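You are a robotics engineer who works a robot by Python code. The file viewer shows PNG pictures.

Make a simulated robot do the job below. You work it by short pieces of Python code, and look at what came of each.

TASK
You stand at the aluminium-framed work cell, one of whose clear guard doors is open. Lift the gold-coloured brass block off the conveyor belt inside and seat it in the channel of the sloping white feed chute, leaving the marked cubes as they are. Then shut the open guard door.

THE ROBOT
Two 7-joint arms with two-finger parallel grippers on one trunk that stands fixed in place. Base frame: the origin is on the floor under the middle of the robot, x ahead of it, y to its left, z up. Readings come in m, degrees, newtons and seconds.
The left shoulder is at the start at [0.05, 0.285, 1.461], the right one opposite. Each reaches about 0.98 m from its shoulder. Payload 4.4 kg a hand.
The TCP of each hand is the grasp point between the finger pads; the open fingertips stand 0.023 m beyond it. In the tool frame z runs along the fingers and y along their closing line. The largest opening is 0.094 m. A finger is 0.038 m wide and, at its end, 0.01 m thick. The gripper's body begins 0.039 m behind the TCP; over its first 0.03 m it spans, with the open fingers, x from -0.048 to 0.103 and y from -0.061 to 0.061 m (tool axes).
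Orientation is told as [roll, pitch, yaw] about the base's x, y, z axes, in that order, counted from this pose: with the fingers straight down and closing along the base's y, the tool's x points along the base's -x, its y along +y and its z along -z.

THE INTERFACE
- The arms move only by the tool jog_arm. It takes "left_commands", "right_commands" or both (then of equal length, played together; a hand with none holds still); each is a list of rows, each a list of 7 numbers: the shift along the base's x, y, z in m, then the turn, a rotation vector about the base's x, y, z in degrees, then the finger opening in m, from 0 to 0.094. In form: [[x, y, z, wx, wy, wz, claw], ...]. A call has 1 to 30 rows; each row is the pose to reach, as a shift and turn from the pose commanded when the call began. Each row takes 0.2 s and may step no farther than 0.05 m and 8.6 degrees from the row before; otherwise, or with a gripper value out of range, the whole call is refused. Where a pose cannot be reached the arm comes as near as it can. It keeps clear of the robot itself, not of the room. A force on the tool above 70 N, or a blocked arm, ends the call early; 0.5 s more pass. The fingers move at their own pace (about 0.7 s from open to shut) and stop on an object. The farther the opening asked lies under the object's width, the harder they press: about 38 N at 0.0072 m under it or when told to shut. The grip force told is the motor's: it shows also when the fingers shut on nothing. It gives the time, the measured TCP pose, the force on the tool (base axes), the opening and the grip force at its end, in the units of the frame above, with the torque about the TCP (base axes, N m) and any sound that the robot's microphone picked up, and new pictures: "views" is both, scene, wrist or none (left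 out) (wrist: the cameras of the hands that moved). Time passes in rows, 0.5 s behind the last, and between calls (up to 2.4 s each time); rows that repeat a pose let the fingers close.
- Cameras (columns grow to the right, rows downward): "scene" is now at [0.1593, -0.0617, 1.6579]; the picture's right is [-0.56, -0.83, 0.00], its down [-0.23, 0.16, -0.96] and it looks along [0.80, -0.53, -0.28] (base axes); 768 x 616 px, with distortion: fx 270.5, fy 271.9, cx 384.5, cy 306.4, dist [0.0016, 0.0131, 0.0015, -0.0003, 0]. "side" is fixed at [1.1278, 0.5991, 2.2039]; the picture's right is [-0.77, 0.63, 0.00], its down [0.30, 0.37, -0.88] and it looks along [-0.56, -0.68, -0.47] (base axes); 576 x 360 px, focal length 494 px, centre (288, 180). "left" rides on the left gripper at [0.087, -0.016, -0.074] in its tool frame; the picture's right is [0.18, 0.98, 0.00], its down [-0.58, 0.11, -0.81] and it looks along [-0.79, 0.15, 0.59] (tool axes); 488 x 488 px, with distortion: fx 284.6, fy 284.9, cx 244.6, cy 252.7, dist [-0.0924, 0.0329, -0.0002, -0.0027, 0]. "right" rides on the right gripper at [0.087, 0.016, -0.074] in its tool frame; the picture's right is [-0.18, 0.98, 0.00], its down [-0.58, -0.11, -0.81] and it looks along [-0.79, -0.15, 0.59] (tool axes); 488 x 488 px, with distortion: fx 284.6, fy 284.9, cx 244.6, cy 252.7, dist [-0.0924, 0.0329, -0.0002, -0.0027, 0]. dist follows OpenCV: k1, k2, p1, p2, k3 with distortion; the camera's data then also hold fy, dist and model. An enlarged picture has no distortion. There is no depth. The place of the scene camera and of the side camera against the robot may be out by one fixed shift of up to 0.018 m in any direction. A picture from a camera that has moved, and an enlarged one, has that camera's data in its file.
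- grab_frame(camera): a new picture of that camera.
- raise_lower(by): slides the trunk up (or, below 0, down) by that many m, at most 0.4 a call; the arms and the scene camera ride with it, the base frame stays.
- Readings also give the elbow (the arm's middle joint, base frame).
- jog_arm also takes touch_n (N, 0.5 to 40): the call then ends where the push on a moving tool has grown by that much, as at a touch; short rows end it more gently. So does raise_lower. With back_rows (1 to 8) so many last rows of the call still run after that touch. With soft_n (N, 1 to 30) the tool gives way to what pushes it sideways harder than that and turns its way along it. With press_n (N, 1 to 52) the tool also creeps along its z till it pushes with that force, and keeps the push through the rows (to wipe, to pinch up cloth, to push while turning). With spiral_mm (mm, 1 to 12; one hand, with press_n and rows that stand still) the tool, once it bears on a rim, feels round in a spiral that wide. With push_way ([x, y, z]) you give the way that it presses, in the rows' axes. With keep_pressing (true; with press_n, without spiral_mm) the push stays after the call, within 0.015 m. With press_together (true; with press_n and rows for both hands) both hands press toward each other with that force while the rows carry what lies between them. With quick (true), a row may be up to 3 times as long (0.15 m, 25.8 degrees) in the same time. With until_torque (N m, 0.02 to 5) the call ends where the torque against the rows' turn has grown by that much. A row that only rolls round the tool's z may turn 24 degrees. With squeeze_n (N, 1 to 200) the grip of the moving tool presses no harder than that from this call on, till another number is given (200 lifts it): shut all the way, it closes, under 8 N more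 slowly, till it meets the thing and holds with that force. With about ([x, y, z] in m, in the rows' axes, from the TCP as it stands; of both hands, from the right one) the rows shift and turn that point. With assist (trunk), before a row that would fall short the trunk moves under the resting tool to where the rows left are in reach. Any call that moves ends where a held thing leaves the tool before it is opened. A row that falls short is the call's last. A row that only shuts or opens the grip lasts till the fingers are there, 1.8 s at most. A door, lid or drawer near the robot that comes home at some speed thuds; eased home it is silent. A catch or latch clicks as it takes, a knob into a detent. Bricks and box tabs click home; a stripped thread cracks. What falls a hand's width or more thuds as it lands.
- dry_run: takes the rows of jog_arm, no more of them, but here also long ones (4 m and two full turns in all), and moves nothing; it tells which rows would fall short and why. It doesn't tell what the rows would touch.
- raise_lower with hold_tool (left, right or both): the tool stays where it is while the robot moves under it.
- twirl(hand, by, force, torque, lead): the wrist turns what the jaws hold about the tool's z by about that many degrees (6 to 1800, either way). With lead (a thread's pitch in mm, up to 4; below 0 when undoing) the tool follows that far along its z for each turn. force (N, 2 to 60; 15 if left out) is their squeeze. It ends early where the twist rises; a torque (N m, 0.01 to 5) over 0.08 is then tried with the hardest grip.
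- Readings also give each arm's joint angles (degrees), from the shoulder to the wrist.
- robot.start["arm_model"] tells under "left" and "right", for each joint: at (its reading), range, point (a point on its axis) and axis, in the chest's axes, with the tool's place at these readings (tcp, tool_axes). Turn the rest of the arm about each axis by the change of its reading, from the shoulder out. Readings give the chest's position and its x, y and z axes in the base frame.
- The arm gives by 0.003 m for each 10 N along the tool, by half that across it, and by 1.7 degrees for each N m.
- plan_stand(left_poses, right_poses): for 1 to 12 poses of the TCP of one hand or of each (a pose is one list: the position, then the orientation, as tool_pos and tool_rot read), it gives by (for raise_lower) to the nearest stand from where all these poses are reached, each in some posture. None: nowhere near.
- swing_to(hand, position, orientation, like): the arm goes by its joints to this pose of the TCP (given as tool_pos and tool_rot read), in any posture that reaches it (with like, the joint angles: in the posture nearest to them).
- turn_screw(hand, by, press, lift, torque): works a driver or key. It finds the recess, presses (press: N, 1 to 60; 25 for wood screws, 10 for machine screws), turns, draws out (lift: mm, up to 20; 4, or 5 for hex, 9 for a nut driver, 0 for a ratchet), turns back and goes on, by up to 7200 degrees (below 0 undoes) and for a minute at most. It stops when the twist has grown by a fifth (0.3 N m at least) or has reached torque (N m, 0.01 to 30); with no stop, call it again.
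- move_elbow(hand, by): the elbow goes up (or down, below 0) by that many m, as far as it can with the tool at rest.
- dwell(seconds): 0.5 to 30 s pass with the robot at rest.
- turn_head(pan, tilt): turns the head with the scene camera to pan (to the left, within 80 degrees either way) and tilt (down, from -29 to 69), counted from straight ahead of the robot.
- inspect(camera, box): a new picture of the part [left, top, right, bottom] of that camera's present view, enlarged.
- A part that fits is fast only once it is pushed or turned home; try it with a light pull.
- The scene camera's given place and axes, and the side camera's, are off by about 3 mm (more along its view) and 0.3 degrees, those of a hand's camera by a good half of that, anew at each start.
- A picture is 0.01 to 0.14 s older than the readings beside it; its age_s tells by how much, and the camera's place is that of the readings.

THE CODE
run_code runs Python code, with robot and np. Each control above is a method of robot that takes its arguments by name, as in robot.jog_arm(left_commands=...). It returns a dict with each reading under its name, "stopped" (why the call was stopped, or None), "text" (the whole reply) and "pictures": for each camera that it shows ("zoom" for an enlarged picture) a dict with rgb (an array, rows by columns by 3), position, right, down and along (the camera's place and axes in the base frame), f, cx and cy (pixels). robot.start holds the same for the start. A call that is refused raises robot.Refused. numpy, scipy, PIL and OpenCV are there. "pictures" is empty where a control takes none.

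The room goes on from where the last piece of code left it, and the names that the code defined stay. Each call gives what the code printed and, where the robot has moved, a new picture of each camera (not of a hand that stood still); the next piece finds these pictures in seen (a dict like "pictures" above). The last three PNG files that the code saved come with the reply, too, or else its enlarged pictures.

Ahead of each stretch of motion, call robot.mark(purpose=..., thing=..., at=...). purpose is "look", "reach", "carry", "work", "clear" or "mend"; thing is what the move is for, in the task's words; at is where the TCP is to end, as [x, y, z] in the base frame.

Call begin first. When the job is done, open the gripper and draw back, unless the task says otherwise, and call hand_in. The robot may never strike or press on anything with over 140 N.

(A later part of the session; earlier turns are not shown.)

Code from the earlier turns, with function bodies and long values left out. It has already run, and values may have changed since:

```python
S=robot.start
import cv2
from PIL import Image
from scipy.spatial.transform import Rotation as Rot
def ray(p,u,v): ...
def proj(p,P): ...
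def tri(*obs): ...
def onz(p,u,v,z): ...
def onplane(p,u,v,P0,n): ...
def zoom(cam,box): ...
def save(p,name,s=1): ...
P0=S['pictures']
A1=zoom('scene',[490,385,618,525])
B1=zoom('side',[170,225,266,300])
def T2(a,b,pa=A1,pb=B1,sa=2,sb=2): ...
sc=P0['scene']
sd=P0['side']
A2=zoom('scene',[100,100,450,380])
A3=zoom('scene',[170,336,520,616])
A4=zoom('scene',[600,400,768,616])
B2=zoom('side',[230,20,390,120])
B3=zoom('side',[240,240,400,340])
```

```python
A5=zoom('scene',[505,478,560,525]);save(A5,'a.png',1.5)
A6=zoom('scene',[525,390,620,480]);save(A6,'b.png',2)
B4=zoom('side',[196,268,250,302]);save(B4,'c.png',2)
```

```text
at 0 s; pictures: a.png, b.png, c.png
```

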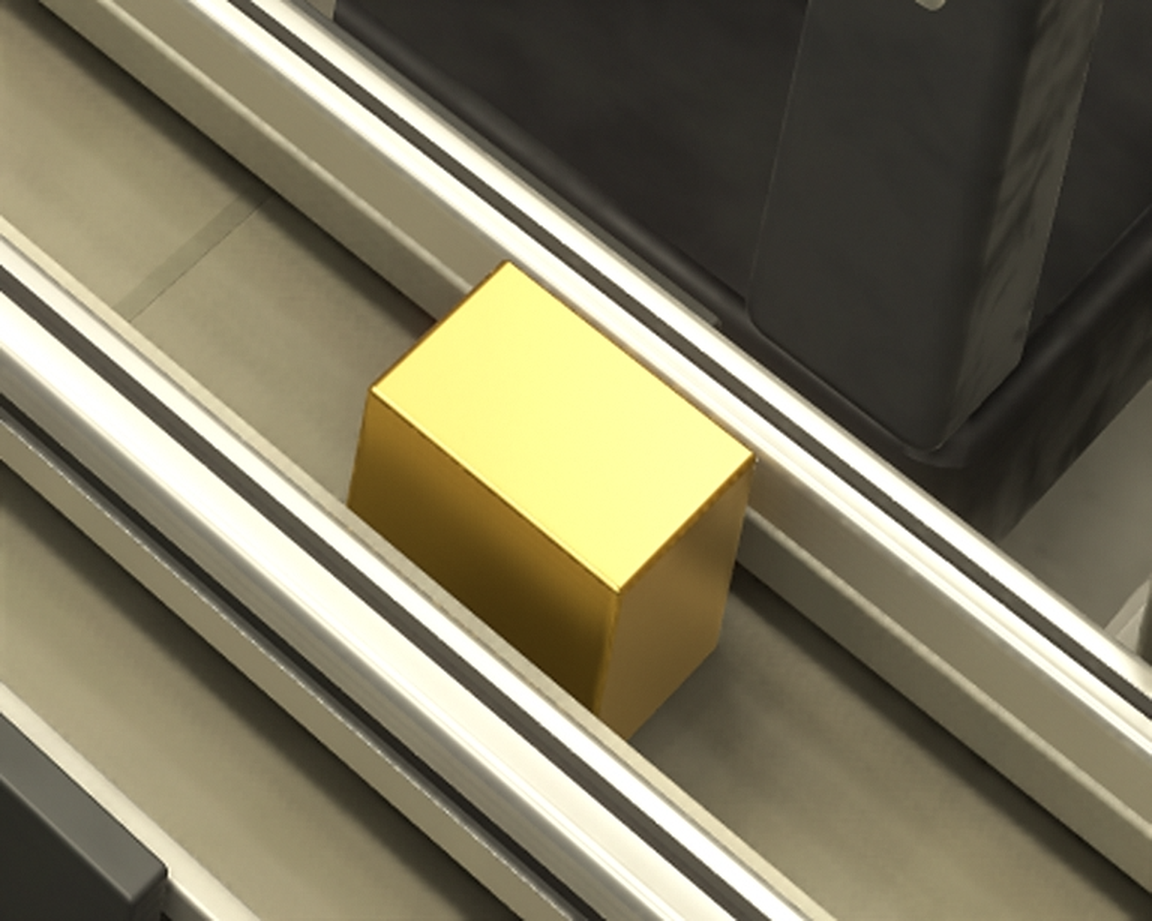

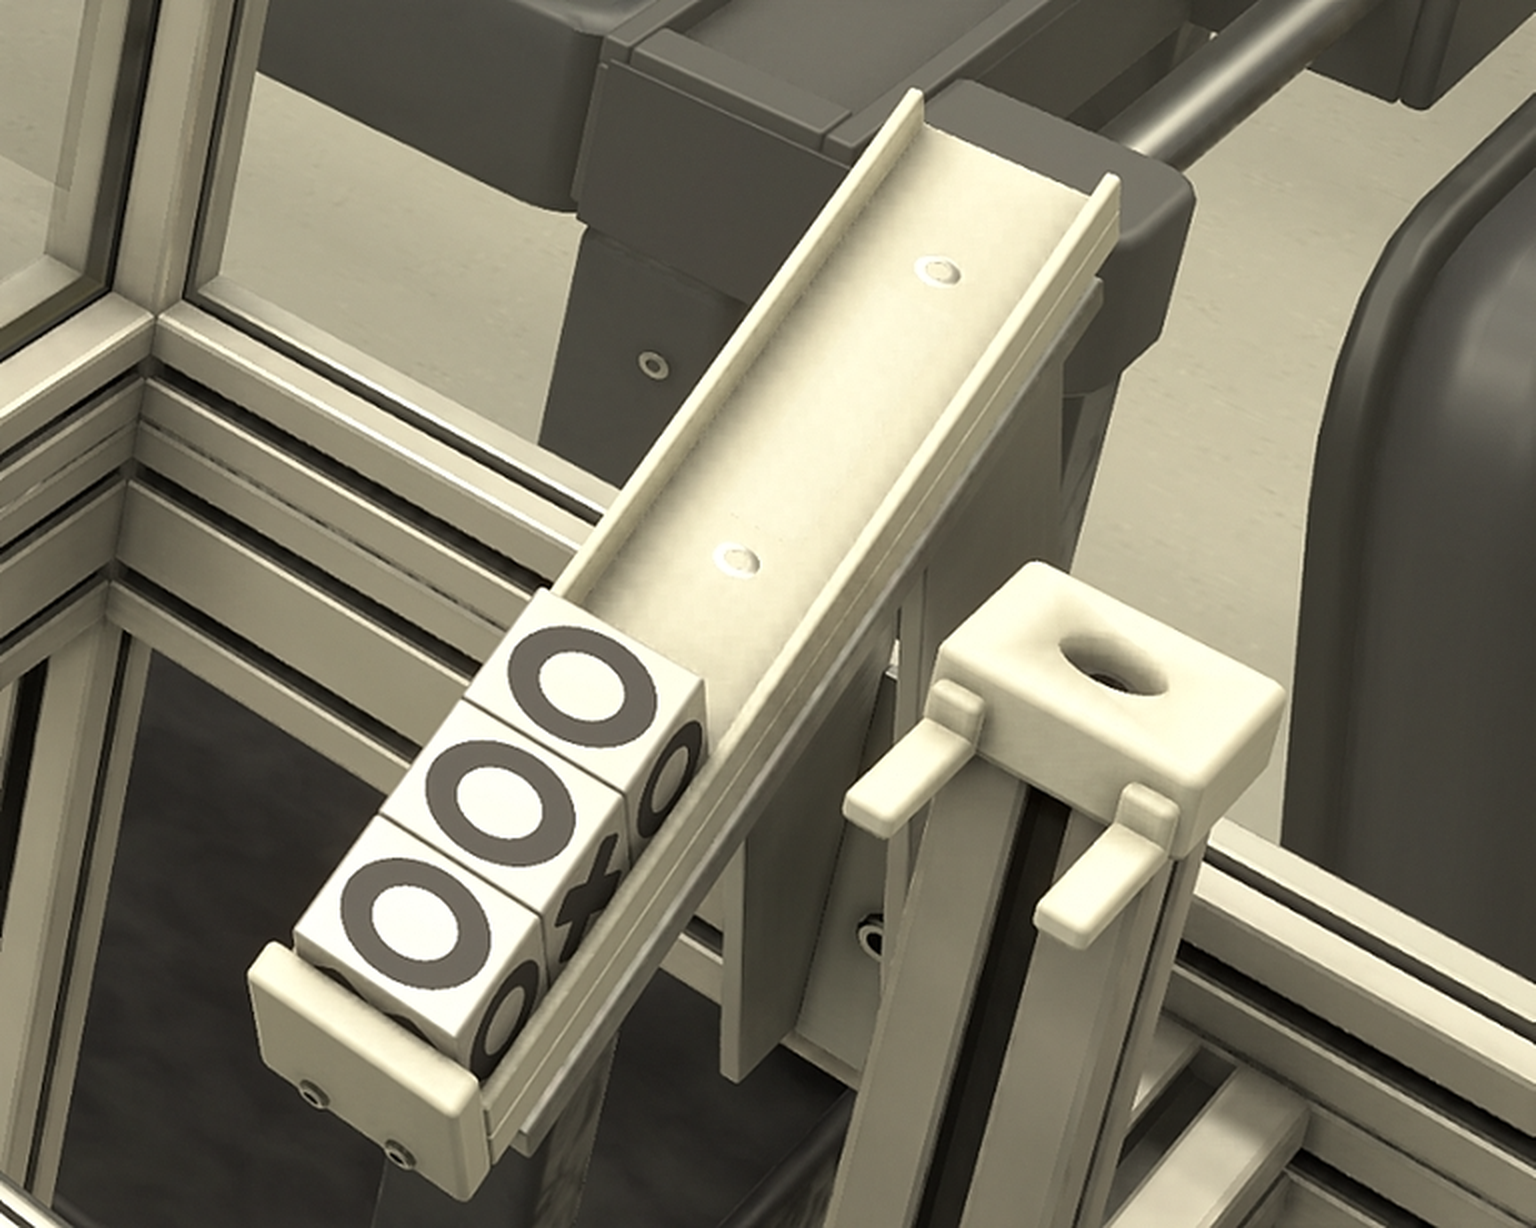

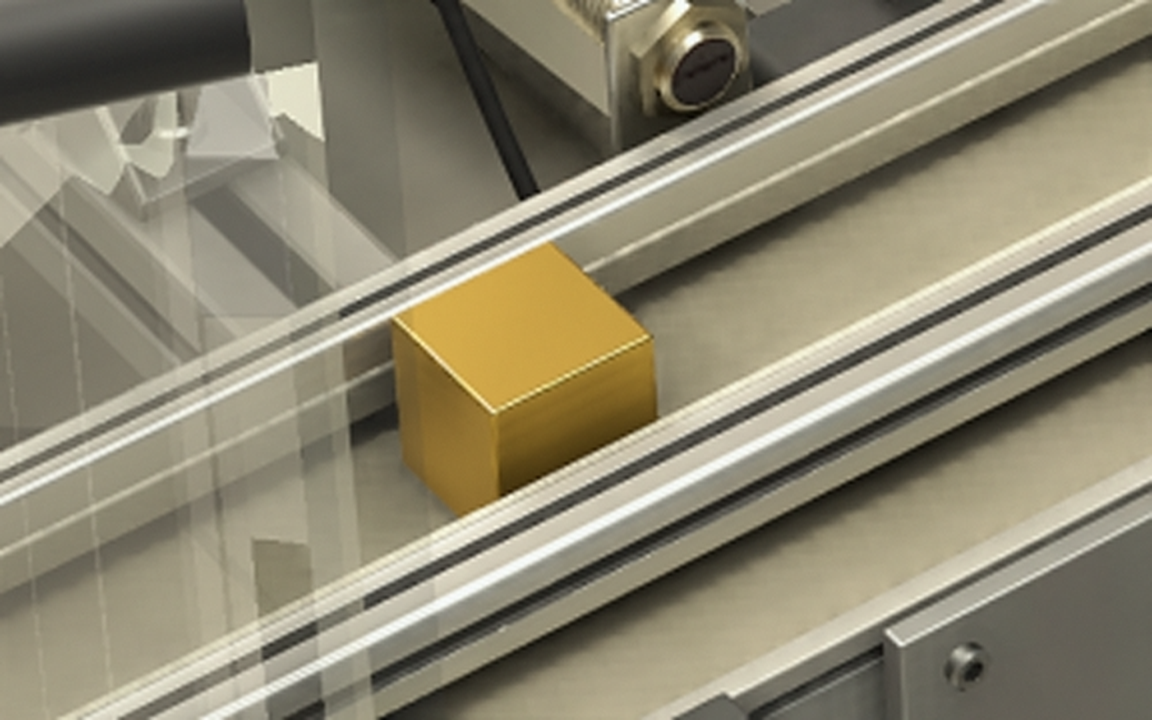

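```python
def px(a,s): return ((a[0]+.5)/s-.5,(a[1]+.5)/s-.5)
C=[]
for n,a,b in [('blk +x-y',(507,260),(390,316)),('blk +x+y',(369,389),(495,414)),('blk -x+y',(618,591),(654,336)),('blk -x-y',(757,456),(549,241))]:
    X,e=T2(a,b,A5,B4,1.5,2);C.append(X);print(n,X,e)
C=np.array(C);print('centre',C.mean(0))
ex=np.array([1.,0,0]);ey=np.array([0,1.,0]);ez=np.array([0,0,1.])
print('bottom -x-y',onplane(A5,*px((719,648),1.5),C[3],ey), onplane(B4,*px((404,464),2),C[0],ey))
# rails: lines along x
def line_x(pa,a,pb,b,axis=0):
    o1,d1=ray(pa,*a);o2,d2=ray(pb,*b);k=[i for i in range(3) if i!=axis]
    t=np.linalg.solve(np.stack([d1[k],-d2[k]],1),(o2-o1)[k]);return o1+t[0]*d1,o2+t[1]*d2
print('near rail slot',line_x(A5,px((400,595),1.5),B4,px((800,390),2)))
print('near rail inner',line_x(A5,px((598,714),1.5),B4,px((657,417),2)))
print('far rail slot',line_x(A5,px((700,355),1.5),B4,px((700,143),2)))
print('shut door edge',line_x(A4,px((1250,615),2),B3,px((475,200),2),2))
print('shut door edge',line_x(A4,px((985,1215),2),B2,px((585,500),2),2))
print('door edge bottom',onplane(B3,*px((469,469),2),[0,-.475,0],ey))
print('catch',onplane(B3,*px((372,508),2),[0,-.485,0],ey),onplane(B3,*px((428,482),2),[0,-.485,0],ey))
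print('top beam lower',onplane(B2,*px((400,333),2),[0,-.478,0],ey),'upper',onplane(B2,*px((400,235),2),[0,-.478,0],ey))
print('red',onplane(B2,*px((437,357),2),[0,-.485,0],ey),onplane(B2,*px((523,338),2),[0,-.485,0],ey))
print('knob near',T2((403,990),(1008,487),A4,B1),'knob far',T2((574,712),(761,296),A4,B1))
# chute
th=np.radians(26);n_c=np.array([0,np.sin(th),np.cos(th)]);u_c=np.array([0,-np.cos(th),np.sin(th)])
Otop=np.array([0.4279,-0.8737,1.0466])
for nm,a in [('c+x top',(541,588)),('c-x top',(704,679)),('c+x low',(293,933)),('c-x low',(458,1038)),('O',(582,686)),('O',(500,802)),('O',(416,923))]:
    X=onplane(A6,*px(a,2),Otop,n_c);print(nm,X,(X-Otop)@u_c)
for h in [0.034]:
  for nm,a in [('screw1',(738,560)),('screw2',(938,270)),('floor end +x',(924,122)),('floor end -x',(1091,195))]:
    X=onplane(A6,*px(a,2),Otop-h*n_c,n_c);print(nm,X,(X-Otop)@u_c)
for h in [0.02,0.023,0.026]:
  for nm,a in [('wall+x in',(921,92)),('wall+x out',(911,88)),('wall-x in',(1108,173)),('wall-x out',(1120,179)),('wall-x in low',(712,753)),('wall+x out low',(551,589))]:
    X=onplane(A6,*px(a,2),Otop-h*n_c,n_c);print(h,nm,X,(X-Otop)@u_c)
print('prong +x tip',T2((995,562),(398,152)),'prong -x',T2((1120,635),(470,122)))
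```

```text
blk +x-y [ 0.4165 -0.7083  0.9724] [0.0022, 0.0022]
blk +x+y [ 0.4163 -0.6739  0.9729] [0.0019, 0.0019]
blk -x+y [ 0.3831 -0.6741  0.9728] [0.0018, 0.0018]
blk -x-y [ 0.383  -0.7086  0.9718] [0.0021, 0.0021]
centre [ 0.3997 -0.6912  0.9725]
bottom -x-y [ 0.383  -0.7086  0.9353] [ 0.4175 -0.7083  0.9413]
near rail slot (array([ 0.3978, -0.6482,  0.9727]), array([ 0.3704, -0.6482,  0.9727]))
near rail inner (array([ 0.3675, -0.6323,  0.998 ]), array([ 0.409 , -0.6323,  0.998 ]))
far rail slot (array([ 0.3833, -0.6842,  1.003 ]), array([ 0.3657, -0.6842,  1.003 ]))
shut door edge (array([ 0.1456, -0.4948,  1.3686]), array([ 0.1456, -0.4948,  1.0419]))
shut door edge (array([ 0.1453, -0.4886,  1.2052]), array([ 0.1453, -0.4886,  1.7307]))
door edge bottom [ 0.1635 -0.475   0.8832]
catch [ 0.2223 -0.485   0.8833] [ 0.1836 -0.485   0.8787]
top beam lower [ 0.2549 -0.478   1.8237] upper [ 0.2548 -0.478   1.8622]
red [ 0.2301 -0.485   1.8082] [ 0.1846 -0.485   1.808 ]
knob near (array([ 0.2672, -0.5998,  0.9994]), [0.0013, 0.0013]) knob far (array([ 0.2727, -0.7639,  0.9984]), [0.002, 0.002])
c+x top [ 0.444  -0.8857  1.0525] 0.013377410699801745
c-x top [ 0.4107 -0.886   1.0526] 0.013703154372918419
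c+x low [ 0.444  -0.794   1.0077] -0.08863333989468118
c-x low [ 0.4105 -0.795   1.0082] -0.08757974956727384
O [ 0.4276 -0.8713  1.0454] -0.0026598645276762413
O [ 0.4276 -0.8406  1.0305] -0.036789130169969285
O [ 0.4275 -0.8098  1.0154] -0.07113267949343932
screw1 [ 0.4274 -0.945   1.0435] 0.06269073002410427
screw2 [ 0.4277 -1.031   1.0855] 0.15840401665975382
floor end +x [ 0.4468 -1.0651  1.1021] 0.19634088635989586
floor end -x [ 0.4117 -1.0652  1.1022] 0.1964497149781705
0.02 wall+x in [ 0.4465 -1.0572  1.1138] 0.19438328940448552
0.02 wall+x out [ 0.4486 -1.0571  1.1138] 0.1942889873866169
0.02 wall-x in [ 0.4076 -1.0572  1.1139] 0.1944342869797656
0.02 wall-x out [ 0.4051 -1.057   1.1138] 0.1942244988411618
0.02 wall-x in low [ 0.4077 -0.8909  1.0327] 0.009329128723482643
0.02 wall+x out low [ 0.4487 -0.9049  1.0395] 0.02492335376765757
0.023 wall+x in [ 0.4474 -1.0604  1.1121] 0.19651069833870266
0.023 wall+x out [ 0.4495 -1.0603  1.112 ] 0.19641609060540494
0.023 wall-x in [ 0.4084 -1.0605  1.1121] 0.1965618612417879
0.023 wall-x out [ 0.4059 -1.0603  1.112 ] 0.19635139299609522
0.023 wall-x in low [ 0.4085 -0.8935  1.0307] 0.010856615053134318
0.023 wall+x out low [ 0.4496 -0.9076  1.0375] 0.026501394638046048
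0.026 wall+x in [ 0.4483 -1.0636  1.1103] 0.19863810727292
0.026 wall+x out [ 0.4505 -1.0635  1.1103] 0.19854319382419308
0.026 wall-x in [ 0.4092 -1.0637  1.1103] 0.1986894355038101
0.026 wall-x out [ 0.4067 -1.0635  1.1102] 0.1984782871510288
0.026 wall-x in low [ 0.4093 -0.8962  1.0287] 0.012384101382785897
0.026 wall+x out low [ 0.4505 -0.9103  1.0355] 0.02807943550843472
prong +x tip (array([ 0.3752, -0.8753,  1.0561]), [0.0021, 0.0021]) prong -x (array([ 0.3406, -0.8753,  1.0558]), [0.0022, 0.0022])
at 0 s; pictures: none, as the robot has not moved
```

```python
from scipy.optimize import least_squares
AM=S['arm_model']
CH=np.array(S['chest position'])
def fk(hand,q,chest=None):
    m=AM[hand];chest=CH if chest is None else np.array(chest)
    R=np.eye(3);t=np.zeros(3);pts=[]
    for i in range(7):
        p=np.array(m['point'][i]);a=np.array(m['axis'][i]);a=a/np.linalg.norm(a)
        pts.append(R@p+t+chest)
        Ri=Rot.from_rotvec(a*np.radians(q[i]-m['at'][i])).as_matrix()
        t=R@(p-Ri@p)+t;R=R@Ri
    return R@np.array(m['tcp'])+t+chest,R@np.array(m['tool_axes']).T,np.array(pts)
RREF=np.diag([-1.,1,-1])
def Rrpy(rpy): return Rot.from_euler('xyz',rpy,degrees=True).as_matrix()@RREF
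def rpyR(R): return Rot.from_matrix(R@RREF.T).as_euler('xyz',degrees=True)
def ik(hand,P,R,q0,chest=None,w=1e-4,extra=None):
    rg=np.array(AM[hand]['range']);q0=np.clip(q0,rg[:,0]+.01,rg[:,1]-.01)
    def f(q):
        p,r,pts=fk(hand,q,chest)
        e=[p-P,0.3*Rot.from_matrix(r@R.T).as_rotvec(),w*np.radians(q-q0)]
        if extra: e.append(np.atleast_1d(extra(q,pts)))
        return np.concatenate(e)
    s=least_squares(f,q0,bounds=(rg[:,0],rg[:,1]),max_nfev=80)
    return s.x,np.linalg.norm(s.fun[:6])
def segd2(a,b,c):
    a=a[:2];b=b[:2];t=np.clip((c-a)@(b-a)/max((b-a)@(b-a),1e-9),0,1);return np.linalg.norm(a+t*(b-a)-c)
EDGE=np.array([0.15,-0.487])
def edgeclear(pts): return min(segd2(pts[1],pts[3],EDGE),segd2(pts[3],pts[5],EDGE))
print(fk('right',S['right_joint angles']))
rng=np.random.default_rng(0)
rg=np.array(AM['right']['range'])
for nm,P,rpy in [('pick',[0.40,-0.691,0.977],[0,0,-90]),('place',[0.428,-0.902,1.066],rpyR(Rot.from_rotvec([-th,0,0]).as_matrix()@Rrpy([0,0,-90])))]:
    print(nm,rpy,Rrpy(rpy)[:,2])
    sol=[]
    for k in range(40):
        q,e=ik('right',np.array(P),Rrpy(rpy),rng.uniform(rg[:,0],rg[:,1]))
        if e<1e-3: sol.append(q)
    sol.sort(key=lambda q:-edgeclear(fk('right',q)[2]))
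    for q in sol: 
        pts=fk('right',q)[2];print(np.round(q),pts[3].round(3),round(edgeclear(pts),3))
r=robot.dry_run(right_commands=[[0,0.25,0.02,0,0,0,0.094],[0,0.25,-0.6,0,0,-90,0.094],[-0.03,-0.1,-0.8,0,0,-90,0.094]])
print(r)
```

```text
(array([ 0.4297, -0.5856,  1.8847]), array([[-1.    , -0.0014,  0.001 ],
       [-0.0014,  1.    , -0.0012],
       [-0.001 , -0.0012, -1.    ]]), array([[ 0.0495, -0.209 ,  1.4608],
       [ 0.0495, -0.2846,  1.4608],
       [ 0.0839, -0.2964,  1.5814],
       [ 0.1762, -0.3392,  1.858 ],
       [ 0.2548, -0.4124,  1.9305],
       [ 0.4295, -0.5854,  2.0467],
       [ 0.4296, -0.5855,  1.9917]]))
pick [0, 0, -90] [ 0.  0. -1.]
[  42.   -1.   84.   86.  138.   91. -172.] [ 0.331 -0.297  1.149] 0.198
[ 61.   1. 106.  86. -61. -74.  -5.] [ 0.416 -0.308  1.255] 0.196
[ 32.   1.  72.  86. -30. -97.  17.] [ 0.277 -0.311  1.108] 0.175
[ 82.  12. 131.  86. -83. -51. -13.] [ 0.452 -0.386  1.393] 0.172
[ 83.  13. 132.  86. -85. -49. -14.] [ 0.452 -0.392  1.401] 0.169
[ 86.  15. 135.  86. -88. -46. -14.] [ 0.45  -0.406  1.416] 0.165
[ 90.  19. 140.  86.  86.  40. 166.] [ 0.442 -0.434  1.443] 0.153
[ 95.  26. 147.  86.  76.  32. 169.] [ 0.424 -0.476  1.476] 0.135
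[ 95.  26. 147.  86.  76.  32. 169.] [ 0.424 -0.476  1.476] 0.135
[-14.  60.   1.  86.  61. -75.  86.] [ 0.018 -0.649  1.253] 0.117
[ -14.   62.   -1.   86. -117.   73.  -93.] [ 0.021 -0.654  1.263] 0.116
[  -9.   73.  -19.   86. -107.   62.  -88.] [ 0.049 -0.685  1.332] 0.101
[ -7.  37.  22.  86.  37. -94.  70.] [ 0.029 -0.542  1.129] 0.096
[ -2.  77. -31.  86.  77. -58.  93.] [ 0.064 -0.692  1.357] 0.093
[   1.   78.  -35.   86. -102.   56.  -86.] [ 0.068 -0.693  1.363] 0.091
[   3.   79.  -37.   86. -101.   56.  -86.] [ 0.07  -0.694  1.366] 0.09
[ 22.  81. -61.  86.  83. -51.  95.] [ 0.089 -0.697  1.391] 0.081
[ 24.  82. -63.  86. -97.  51. -85.] [ 0.09  -0.698  1.393] 0.08
[ 34.  82. -74.  86. -95.  50. -85.] [ 0.096 -0.698  1.4  ] 0.077
[ 38.  82. -80.  86. -95.  49. -85.] [ 0.099 -0.698  1.404] 0.076
[ 52.  82. -95.  86. -93.  47. -85.] [ 0.108 -0.698  1.413] 0.071
[ 53.  82. -96.  86.  87. -47.  95.] [ 0.108 -0.698  1.413] 0.071
[  95.   78. -147.   86.   96.  -38.   95.] [ 0.151 -0.693  1.453] 0.049
[  -1.   27.   32.   86.   24. -100.   60.] [ 0.061 -0.484  1.091] 0.044
[   3.   22.   37.   86. -164.  102. -126.] [ 0.084 -0.453  1.077] 0.012
place [ -0. -26. -90.] [ 0.     -0.4384 -0.8988]
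[ 70.  20. 106.  66. -75. -49.  -1.] [ 0.412 -0.446  1.32 ] 0.144
[ 38.  22.  67.  66. -36. -75.  19.] [ 0.292 -0.457  1.164] 0.106
[ 34.  24.  62.  66. -30. -77.  23.] [ 0.266 -0.47   1.152] 0.089
[ 100.   40.  146.   66.   26.   17. -154.] [ 0.362 -0.563  1.502] 0.084
[  7.  76. -24.  66.  56. -63.  82.] [ 0.081 -0.69   1.355] 0.084
[ 101.   40.  147.   66. -157.  -16.   28.] [ 0.36  -0.565  1.503] 0.083
[  19.   80.  -43.   66. -118.   59.  -95.] [ 0.092 -0.696  1.382] 0.079
[ 47.  82. -79.  66.  68. -54.  88.] [ 0.108 -0.698  1.412] 0.071
[  6.  50.  21.  66.  20. -81.  59.] [ 0.095 -0.609  1.197] 0.071
[ 58.  82. -91.  66.  70. -53.  88.] [ 0.113 -0.698  1.42 ] 0.069
[  66.   82. -102.   66. -109.   52.  -91.] [ 0.117 -0.698  1.427] 0.067
[  70.   82. -106.   66. -108.   52.  -91.] [ 0.119 -0.698  1.429] 0.066
[  86.   81. -126.   66.   75.  -49.   90.] [ 0.13  -0.697  1.444] 0.06
[  28.   27.   55.   66.  158.   80. -151.] [ 0.232 -0.489  1.142] 0.06
[  89.   81. -130.   66.   76.  -48.   90.] [ 0.133 -0.697  1.447] 0.058
[  90.   80. -132.   66. -104.   48.  -90.] [ 0.134 -0.696  1.448] 0.058
[  95.   80. -138.   66. -102.   47.  -89.] [ 0.139 -0.695  1.454] 0.055
[ 100.   78. -146.   66. -100.   45.  -89.] [ 0.147 -0.694  1.462] 0.051
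[ 101.   78. -147.   66.   81.  -45.   91.] [ 0.148 -0.693  1.463] 0.05
[  24.   29.   50.   66.  164.   81. -147.] [ 0.209 -0.503  1.139] 0.038
[ 14.  39.  35.  66.   3. -83.  47.] [ 0.14  -0.559  1.155] 0.032
[ 16.  36.  39.  66.  -2. -83.  43.] [ 0.157 -0.544  1.147] 0.015
[ 17.  36.  39.  66.  -3. -83.  43.] [ 0.16  -0.541  1.146] 0.013
[ 18.  35.  41.  66.  -4. -83.  41.] [ 0.166 -0.536  1.144] 0.006
[ 18.  34.  42.  66.  -6. -83.  40.] [ 0.171 -0.532  1.143] 0.001
{'stopped': None, 'text': 'right hand would fall short: row 1, 2, 3 (row 1: joint 1, 6 at its end (1 is at the shoulder); short by 0.062 m and 1.0 degrees; another posture of the arm reaches the last pose; with assist the robot looks for a place from which the rows are in reach)', 'right hand would fall short': 'row 1, 2, 3 (row 1: joint 1, 6 at its end (1 is at the shoulder); short by 0.062 m and 1.0 degrees; another posture of the arm reaches the last pose; with assist the robot looks for a place from which the rows are in reach)', 'pictures': {}}
at 0 s; pictures: scene, side
```

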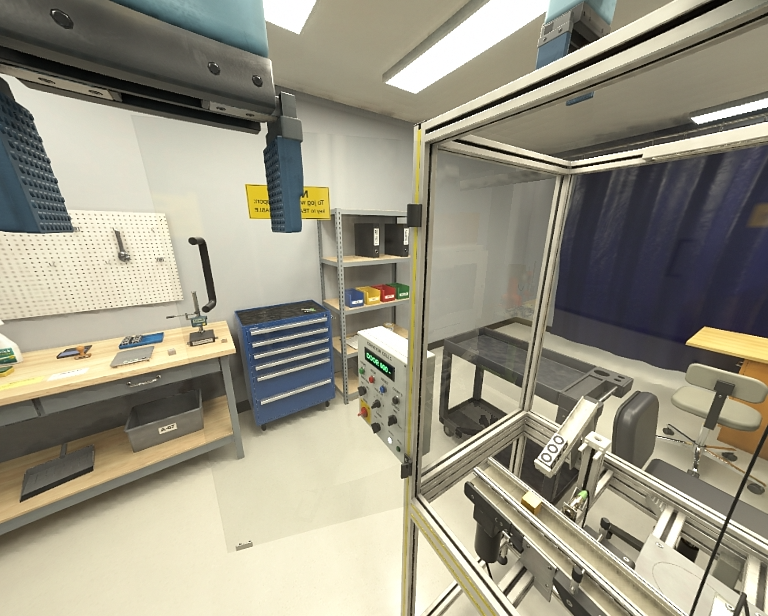

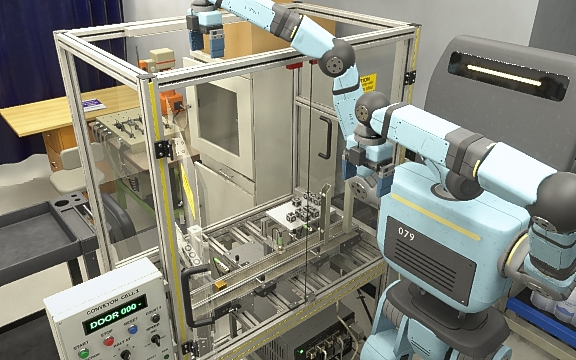

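```python
def sym(p,a,b):
    o,d1=ray(p,*a);o,d2=ray(p,*b)
    M=np.diag([1,-1,1.]);t=np.linalg.lstsq(np.stack([d1,-M@d2],1),M@o-o,rcond=None)[0];return o+t[0]*d1,o+t[1]*d2
print('chest strip',sym(sd,px((982,487),2.5),px((1198,596),2.5)))
# camera shift check against the robot
print('R elbow in side zoom',proj(B2,S['right_elbow'])*2,'seen ~ (768,275)')
for sx in(-1,1):
    print('L finger tip',proj(A2,np.array(S['left_tool_pos'])+[sx*0.019,-0.047,-0.023])*2)
print('seen (803,582),(745,577)')
H=np.array([0.654,-0.475,0]);hd=np.array([0.783,-0.055,0])-H;hd/=np.linalg.norm(hd);nd=np.array([hd[1],-hd[0],0])
print(np.degrees(np.arctan2(hd[1],hd[0])))
for nm,p,a in [('top free',A2,(146,80)),('bot free',A3,(261,955)),('hbase top',A2,(396,618)),('hbase bot',A2,(453,916)),('bot hinge side',A3,(1018,771)),('top hinge side',A2,(1368,177))]:
    X=onplane(p,*px(a,2),H,nd);print(nm,X,(X-H)@hd)
print('door corner by left cam',tri((A3,*px((261,955),2)),(P0['left'],234,132)))
print('striker',tri((A3,*px((332,930),2)),(P0['left'],225,128)))
print('low hinge',tri((A3,*px((1035,600),2)),(P0['left'],68,79)),tri((sd,*px((474,872),2.5)),(P0['left'],68,79)))
B5=zoom('side',[150,250,250,360]);save(B5,'a.png',2)
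B6=zoom('side',[140,125,200,170]);save(B6,'b.png',2)
L1=zoom('left',[20,40,260,200]);save(L1,'c.png',2)
```

```text
chest strip (array([ 0.155 , -0.1334,  1.5216]), array([0.1558, 0.1334, 1.5205]))
R elbow in side zoom [[798.4636 280.4753]] seen ~ (768,275)
L finger tip [[721.4941 594.1714]]
L finger tip [[670.2241 587.8916]]
seen (803,582),(745,577)
72.92603397005406
top free [ 0.7966 -0.0107  1.8236] 0.4856976769599233
bot free [ 0.7974 -0.0082  0.8629] 0.4883483206917314
hbase top [ 0.7831 -0.0545  1.6329] 0.43985181878191554
hbase bot [ 0.7832 -0.0543  1.5027] 0.440086286468572
bot hinge side [ 0.6577 -0.463   0.8276] 0.012533759576074823
top hinge side [ 0.6563 -0.4675  1.8296] 0.00784653051093573
door corner by left cam (array([ 0.7384, -0.0113,  0.9365]), [0.0018, 0.0018])
striker (array([ 0.7274, -0.0427,  0.9408]), [0.0039, 0.0039])
low hinge (array([ 0.6009, -0.4225,  1.0523]), [0.0039, 0.0039]) (array([ 0.6475, -0.4713,  0.973 ]), [0.0122, 0.0122])
at 0 s; pictures: a.png, b.png, c.png
```

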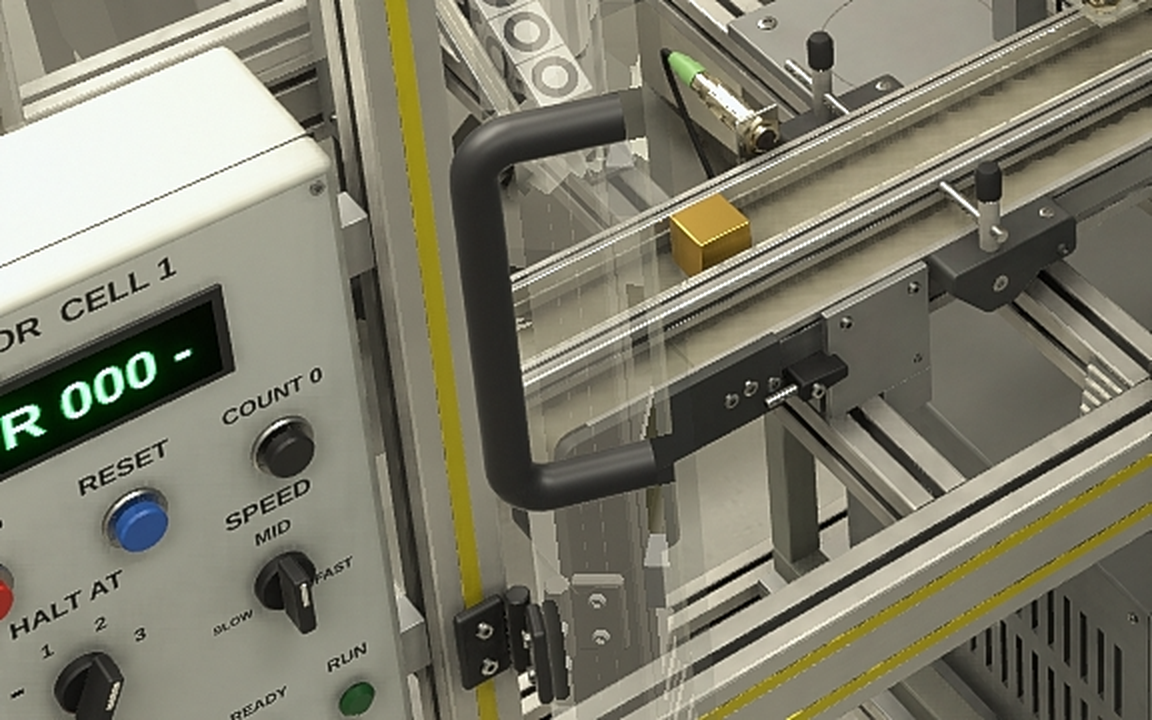

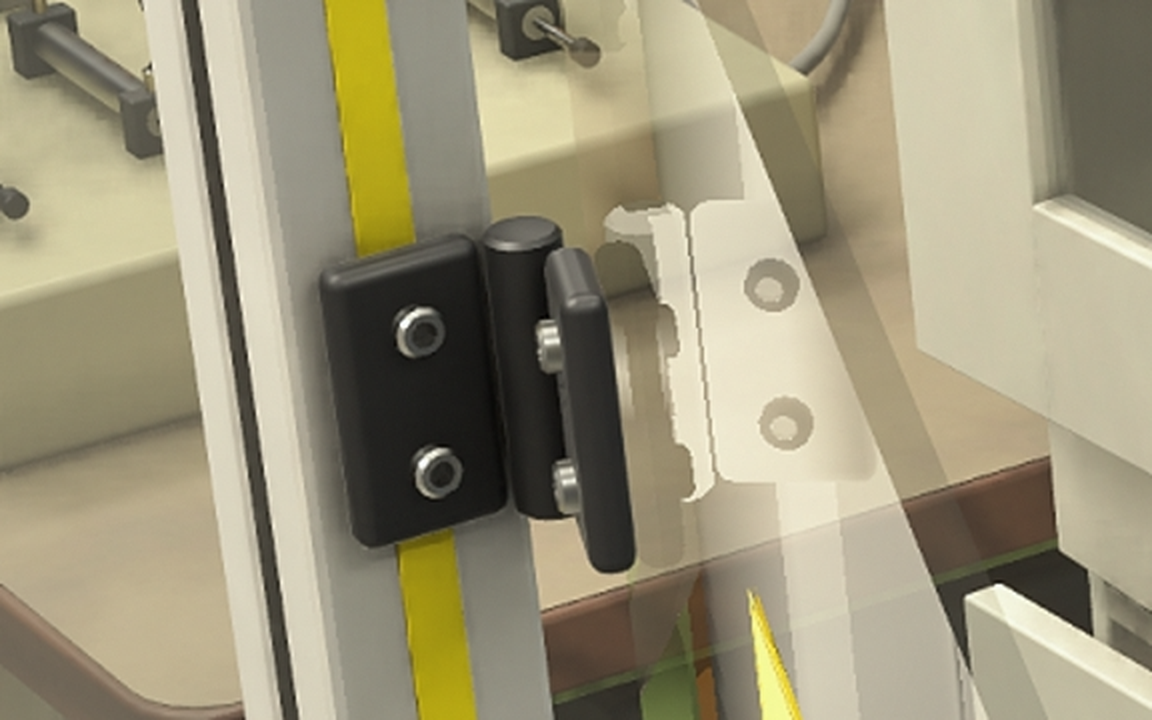

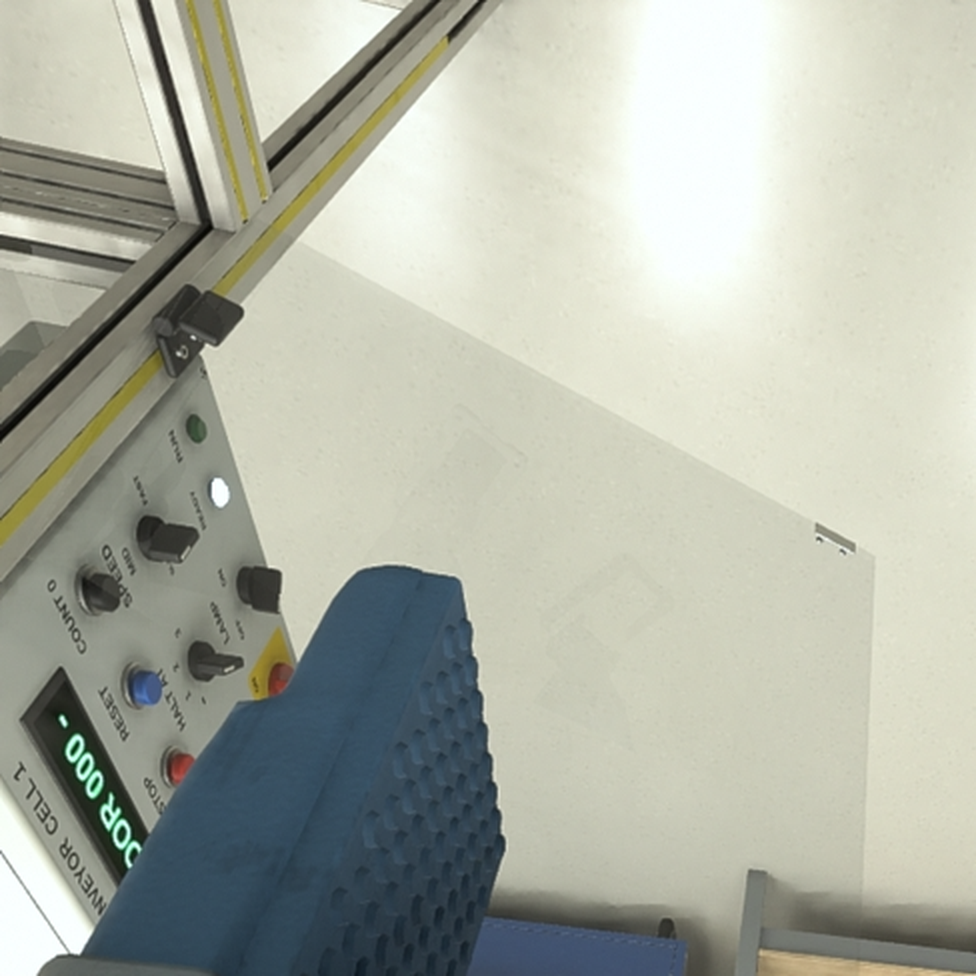

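```python
B7=zoom('side',[330,150,410,200]);B8=zoom('side',[170,10,250,60])
def overlay(p,pts,name,s=2,shift=np.zeros(3)):
    im=cv2.resize(p['rgb'],None,fx=s,fy=s,interpolation=cv2.INTER_CUBIC).copy()
    for u,v in proj(p,np.array(pts)-shift):
        if abs(u)<1e4 and abs(v)<1e4: cv2.drawMarker(im,(int(round((u+.5)*s-.5)),int(round((v+.5)*s-.5))),(255,0,0),cv2.MARKER_CROSS,12,1)
    Image.fromarray(im).save(name)
LP=np.array(S['left_tool_pos']);RP=np.array(S['right_tool_pos'])
obs=[(A2,(803,582),LP+[-0.019,-0.047,-0.023]),(A2,(745,577),LP+[0.019,-0.047,-0.023]),(B2,(768,275),np.array(S['right_elbow']))]
A=np.zeros((3,3));b=np.zeros(3)
for p,a,X in obs:
    o,d=ray(p,*px(a,2));M=np.eye(3)-np.outer(d,d);A+=M;b+=M@(X-o)
SH=np.linalg.solve(A,b);print(SH)
tips=lambda P:[P+[sx*0.019,sy*0.047,-0.023] for sx in(-1,1) for sy in(-1,1)]
overlay(B7,tips(LP),'a.png',2,SH);overlay(B8,tips(RP),'b.png',2,SH)
A7=zoom('scene',[0,50,320,300]);overlay(A7,tips(LP),'c.png',1.5,SH)
```

```text
[-0.0046  0.0119 -0.0012]
at 0 s; pictures: a.png, b.png, c.png
```

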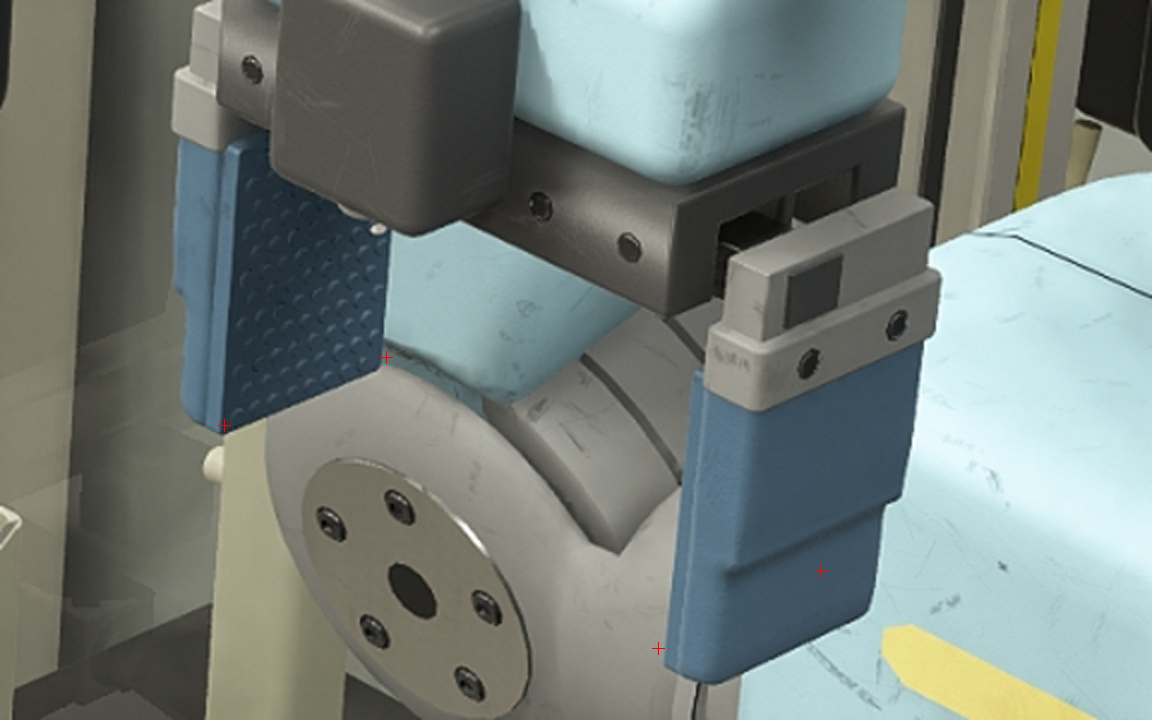

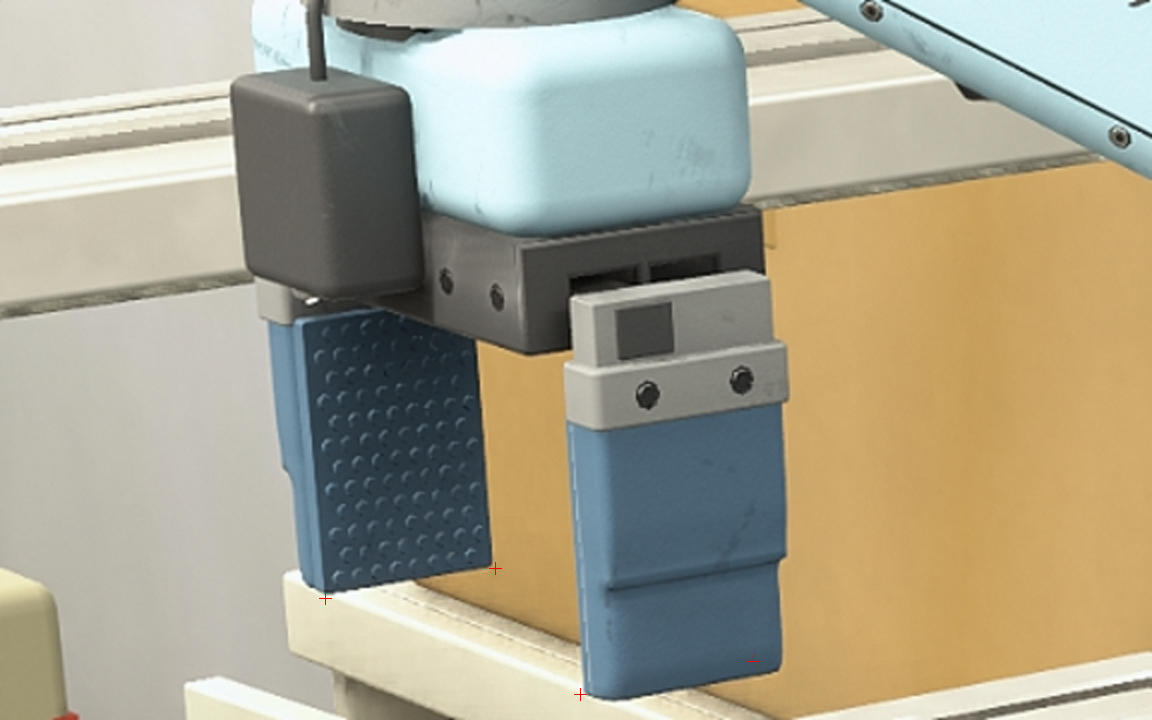

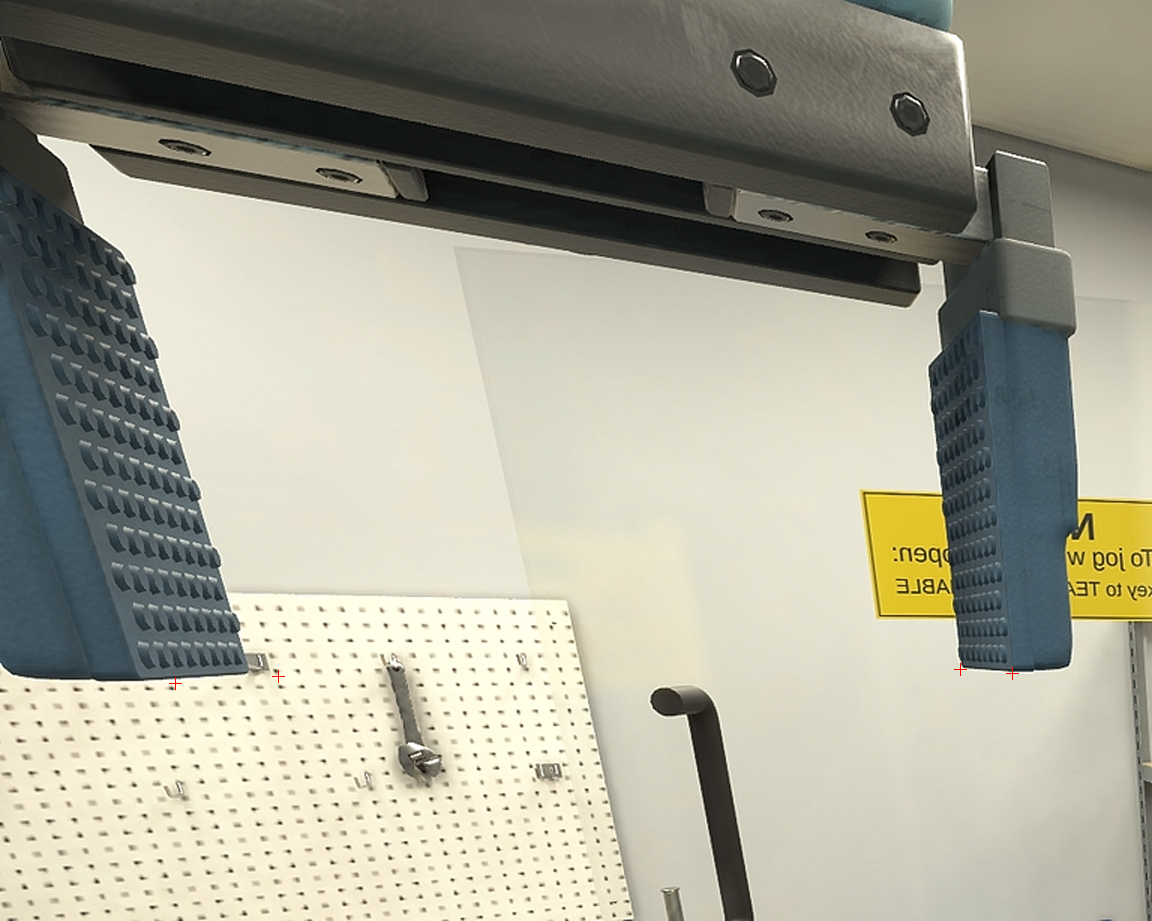

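```python
SH=np.array([-0.003,0.012,-0.001])
HG=np.array([0.645,-0.463,0]);DA0=np.radians(72.3)
BOX={'beam':([-.4,-1.17,1.815],[.68,-.468,1.868]),'red':([.175,-.5,1.80],[.235,-.47,1.82]),'post':([.63,-.52,0],[.685,-.455,1.87]),'side':([.64,-1.17,0],[.68,-.47,1.87]),
 'door2':([-.4,-.485,.87],[.158,-.465,1.83]),'handle2':([.075,-.47,1.48],[.125,-.41,1.65]),'low':([-.4,-1.17,0],[.68,-.468,.88]),'conv':([-.4,-.77,.8],[.6,-.57,.965]),'back':([-.4,-1.17,0],[.68,-1.11,1.87]),'panel':([.68,-.58,.95],[.98,-.43,1.35])}
def rod(a,t):
    K=np.array([[0,-a[2],a[1]],[a[2],0,-a[0]],[-a[1],a[0],0]]);return np.eye(3)+np.sin(t)[:,None,None]*K+(1-np.cos(t))[:,None,None]*(K@K)
def fkv(hand,Q):
    m=AM[hand];Q=np.atleast_2d(Q);N=len(Q);R=np.tile(np.eye(3),(N,1,1));t=np.zeros((N,3));pts=[]
    for i in range(7):
        p=np.array(m['point'][i]);a=np.array(m['axis'][i]);a=a/np.linalg.norm(a)
        pts.append(R@p+t+CH);Ri=rod(a,np.radians(Q[:,i]-m['at'][i]))
        t=np.einsum('nij,nj->ni',R,p-Ri@p)+t;R=R@Ri
    return R@np.array(m['tcp'])+t+CH,R@np.array(m['tool_axes']).T,np.stack(pts,1)
HS=np.array([[0,.052,.003,.021],[0,-.052,.003,.021],[0,.052,-.03,.022],[0,-.052,-.03,.022],[0,.022,-.078,.047],[0,-.022,-.078,.047],[.085,0,-.08,.042],[-.05,0,-.09,.035],[0,0,-.12,.045],[0,0,-.162,.045]])
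def spheres(hand,Q):
    P,R,pts=fkv(hand,Q);c=[];r=[]
    for s in np.linspace(.25,1,7): c.append(pts[:,1]*(1-s)+pts[:,3]*s);r.append(.058)
    for s in np.linspace(.1,.9,9): c.append(pts[:,3]*(1-s)+pts[:,5]*s);r.append(.06-.015*s)
    for h in HS: c.append(P+R@h[:3]);r.append(h[3])
    return np.stack(c,1),np.array(r)
def dbox(c,lo,hi):
    d=np.maximum(np.array(lo)-c,c-np.array(hi));return np.linalg.norm(np.maximum(d,0),axis=-1)+np.minimum(d.max(-1),0)
def clear(hand,Q,qo=None,da=DA0):
    c,r=spheres(hand,Q);o={}
    for k,(lo,hi) in BOX.items(): o[k]=(dbox(c,lo,hi)-r).min(1)
    if da is not None:
        Rd=Rot.from_rotvec([0,0,da]).as_matrix();o['door']=(dbox((c-HG)@Rd,[0,-.006,.86],[.5,.006,1.83])-r).min(1)
    o['head']=(np.linalg.norm(c-[.08,0,1.67],axis=-1)-.13-r).min(1)
    o['chest']=(dbox(c[:,2:],[-.12,-.19,1.2],[.155,.19,1.55])-r[2:]).min(1)
    if qo is not None:
        c2,r2=spheres('left' if hand=='right' else 'right',qo)
        o['other']=(np.linalg.norm(c[:,:,None]-c2[:,None],axis=-1)-r[:,None]-r2[None]).min((1,2))
    return o
def lin(W,n=20): return np.concatenate([np.linspace(W[i],W[i+1],n) for i in range(len(W)-1)])
def rep(hand,Q,qo=None,da=DA0): return {k:round(float(v.min()),3) for k,v in clear(hand,Q,qo,da).items() if v.min()<.12}
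qR0=np.array(S['right_joint angles']);qL0=np.array(S['left_joint angles'])
print(rep('right',qR0,qL0))
Rpick=Rrpy([0,0,-90]);PRE=np.array([0.397,-0.672,1.075])
qpre,e=ik('right',PRE,Rpick,np.array([85,8,125,95,-80,-60,-10.]));print(qpre,e,rep('right',qpre,qL0))
from scipy.optimize import minimize
def plan(hand,q0,q1,init,qo,m=0.05,da=DA0):
    rg=np.array(AM[hand]['range'])+[3,-3];n=len(init)
    def f(x):
        W=np.vstack([q0,x.reshape(n,7)*50,q1]);Q=lin(W,25);o=clear(hand,Q,qo,da)
        mm=np.full(len(Q),m);P=fkv(hand,Q)[0]
        pen=0
        for k,v in o.items():
            mk=np.minimum(mm*(0.6 if k in('head','chest') else 1),min(v[0],1)+0.25*np.linalg.norm(P-P[0],axis=1))
            pen+=(np.maximum(mk-v,0)**2).sum()
        return 2000*pen+np.linalg.norm(np.diff(P,axis=0),axis=1).sum()+0.3*np.linalg.norm(np.radians(np.diff(W,axis=0)),axis=1).sum()
    s=minimize(f,np.ravel(init)/50,bounds=np.tile(rg,(n,1))/50,method='L-BFGS-B',options=dict(maxiter=80))
    return np.vstack([q0,s.x.reshape(n,7)*50,q1]),s.fun
import time
for qo in [qL0,None]:
  for init in [[[160,-18,143,70,0,80,100]],[[165,-18,140,60,0,80,120],[125,-15,140,105,-40,0,60]],[[165,-18,140,60,0,80,120],[100,-10,140,80,-40,40,60]]]:
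    t=time.time();W,c=plan('right',qR0,qpre,np.array(init,float),qo);print(qo is not None,round(c,2),round(time.time()-t));print(W.round());print(fkv('right',W)[0]);print(rep('right',lin(W,40)[4:],qL0))
```

```text
{'beam': -0.007, 'red': 0.054, 'door2': 0.061, 'handle2': 0.041, 'chest': 0.106}
[ 88.2203   4.2174 120.5666  98.3483 -83.1094 -60.2325 -14.8786] 6.2837680820071466e-09 {'door2': 0.11, 'handle2': 0.062, 'conv': 0.086, 'chest': 0.099}
True 99.16 4
[[164.   5. 131.  50.   9. 115. 135.]
 [167. -20.  99.  81. -84. 112. -19.]
 [ 88.   4. 121.  98. -83. -60. -15.]]
[[ 0.4297 -0.5856  1.8847]
 [ 0.0904 -0.4738  2.0408]
 [ 0.397  -0.672   1.075 ]]
{'beam': -0.071, 'red': 0.065, 'post': 0.079, 'side': 0.01, 'door2': 0.075, 'handle2': 0.05, 'conv': 0.086, 'panel': 0.117, 'door': 0.103, 'head': 0.023, 'chest': 0.038, 'other': 0.047}
True 1321.39 15
[[ 164.    5.  131.   50.    9.  115.  135.]
 [ 158.  -20.  144.    8. -147.  -88.  167.]
 [ -63.  144. -135.  137.  146.  109.  158.]
 [  88.    4.  121.   98.  -83.  -60.  -15.]]
[[ 0.4297 -0.5856  1.8847]
 [ 0.5308 -0.0482  2.0989]
 [-0.0143 -0.6979  1.6515]
 [ 0.397  -0.672   1.075 ]]
{'beam': -0.057, 'red': 0.078, 'post': -0.058, 'side': -0.06, 'door2': -0.067, 'handle2': -0.073, 'conv': 0.086, 'back': 0.04, 'panel': 0.032, 'door': -0.013, 'head': 0.027, 'chest': 0.039, 'other': 0.035}
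True 1325.45 8
[[ 164.    5.  131.   50.    9.  115.  135.]
 [ 158.  -20.  144.    7. -121.  -86.  169.]
 [ -63.  144. -138.  135.  150.  112.  158.]
 [  88.    4.  121.   98.  -83.  -60.  -15.]]
[[ 0.4297 -0.5856  1.8847]
 [ 0.5144  0.0251  2.092 ]
 [-0.0035 -0.6939  1.6824]
 [ 0.397  -0.672   1.075 ]]
{'beam': -0.058, 'red': 0.078, 'post': -0.061, 'side': -0.063, 'door2': -0.067, 'handle2': -0.073, 'conv': 0.086, 'back': 0.043, 'panel': 0.04, 'door': -0.017, 'head': 0.027, 'chest': 0.039, 'other': 0.034}
False 53.92 2
[[ 164.    5.  131.   50.    9.  115.  135.]
 [ 105.  -20.  -99.   68. -161.   68.  139.]
 [  88.    4.  121.   98.  -83.  -60.  -15.]]
[[ 0.4297 -0.5856  1.8847]
 [ 0.6293  0.3209  1.5056]
 [ 0.397  -0.672   1.075 ]]
{'beam': -0.068, 'red': 0.051, 'post': 0.051, 'side': 0.054, 'door2': 0.075, 'handle2': 0.048, 'conv': 0.086, 'door': 0.094, 'head': 0.098, 'chest': 0.02, 'other': -0.075}
False 1337.88 3
[[ 164.    5.  131.   50.    9.  115.  135.]
 [ 155.  -20.  144.    5. -158. -105.  167.]
 [ -63.  144. -132.  135.  152.  111.  164.]
 [  88.    4.  121.   98.  -83.  -60.  -15.]]
[[ 0.4297 -0.5856  1.8847]
 [ 0.52   -0.0752  2.0584]
 [-0.0006 -0.7175  1.6533]
 [ 0.397  -0.672   1.075 ]]
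{'beam': -0.038, 'red': 0.078, 'post': -0.072, 'side': -0.068, 'door2': -0.067, 'handle2': -0.074, 'conv': 0.086, 'back': 0.027, 'panel': 0.056, 'door': -0.037, 'head': 0.031, 'chest': 0.035, 'other': 0.023}
False 1349.24 7
[[ 164.    5.  131.   50.    9.  115.  135.]
 [ 143.  -20.  144.    6. -139.  -59.  169.]
 [ -63.  144. -127.  141.   92.   82.  131.]
 [  88.    4.  121.   98.  -83.  -60.  -15.]]
[[ 0.4297 -0.5856  1.8847]
 [ 0.701   0.0067  2.0267]
 [-0.0757 -0.6233  1.4578]
 [ 0.397  -0.672   1.075 ]]
{'beam': -0.024, 'red': 0.076, 'post': -0.057, 'side': -0.066, 'door2': -0.067, 'handle2': -0.074, 'conv': 0.056, 'back': 0.042, 'panel': 0.049, 'door': -0.053, 'head': 0.052, 'chest': 0.016, 'other': -0.027}
at 0 s; pictures: none, as the robot has not moved
```

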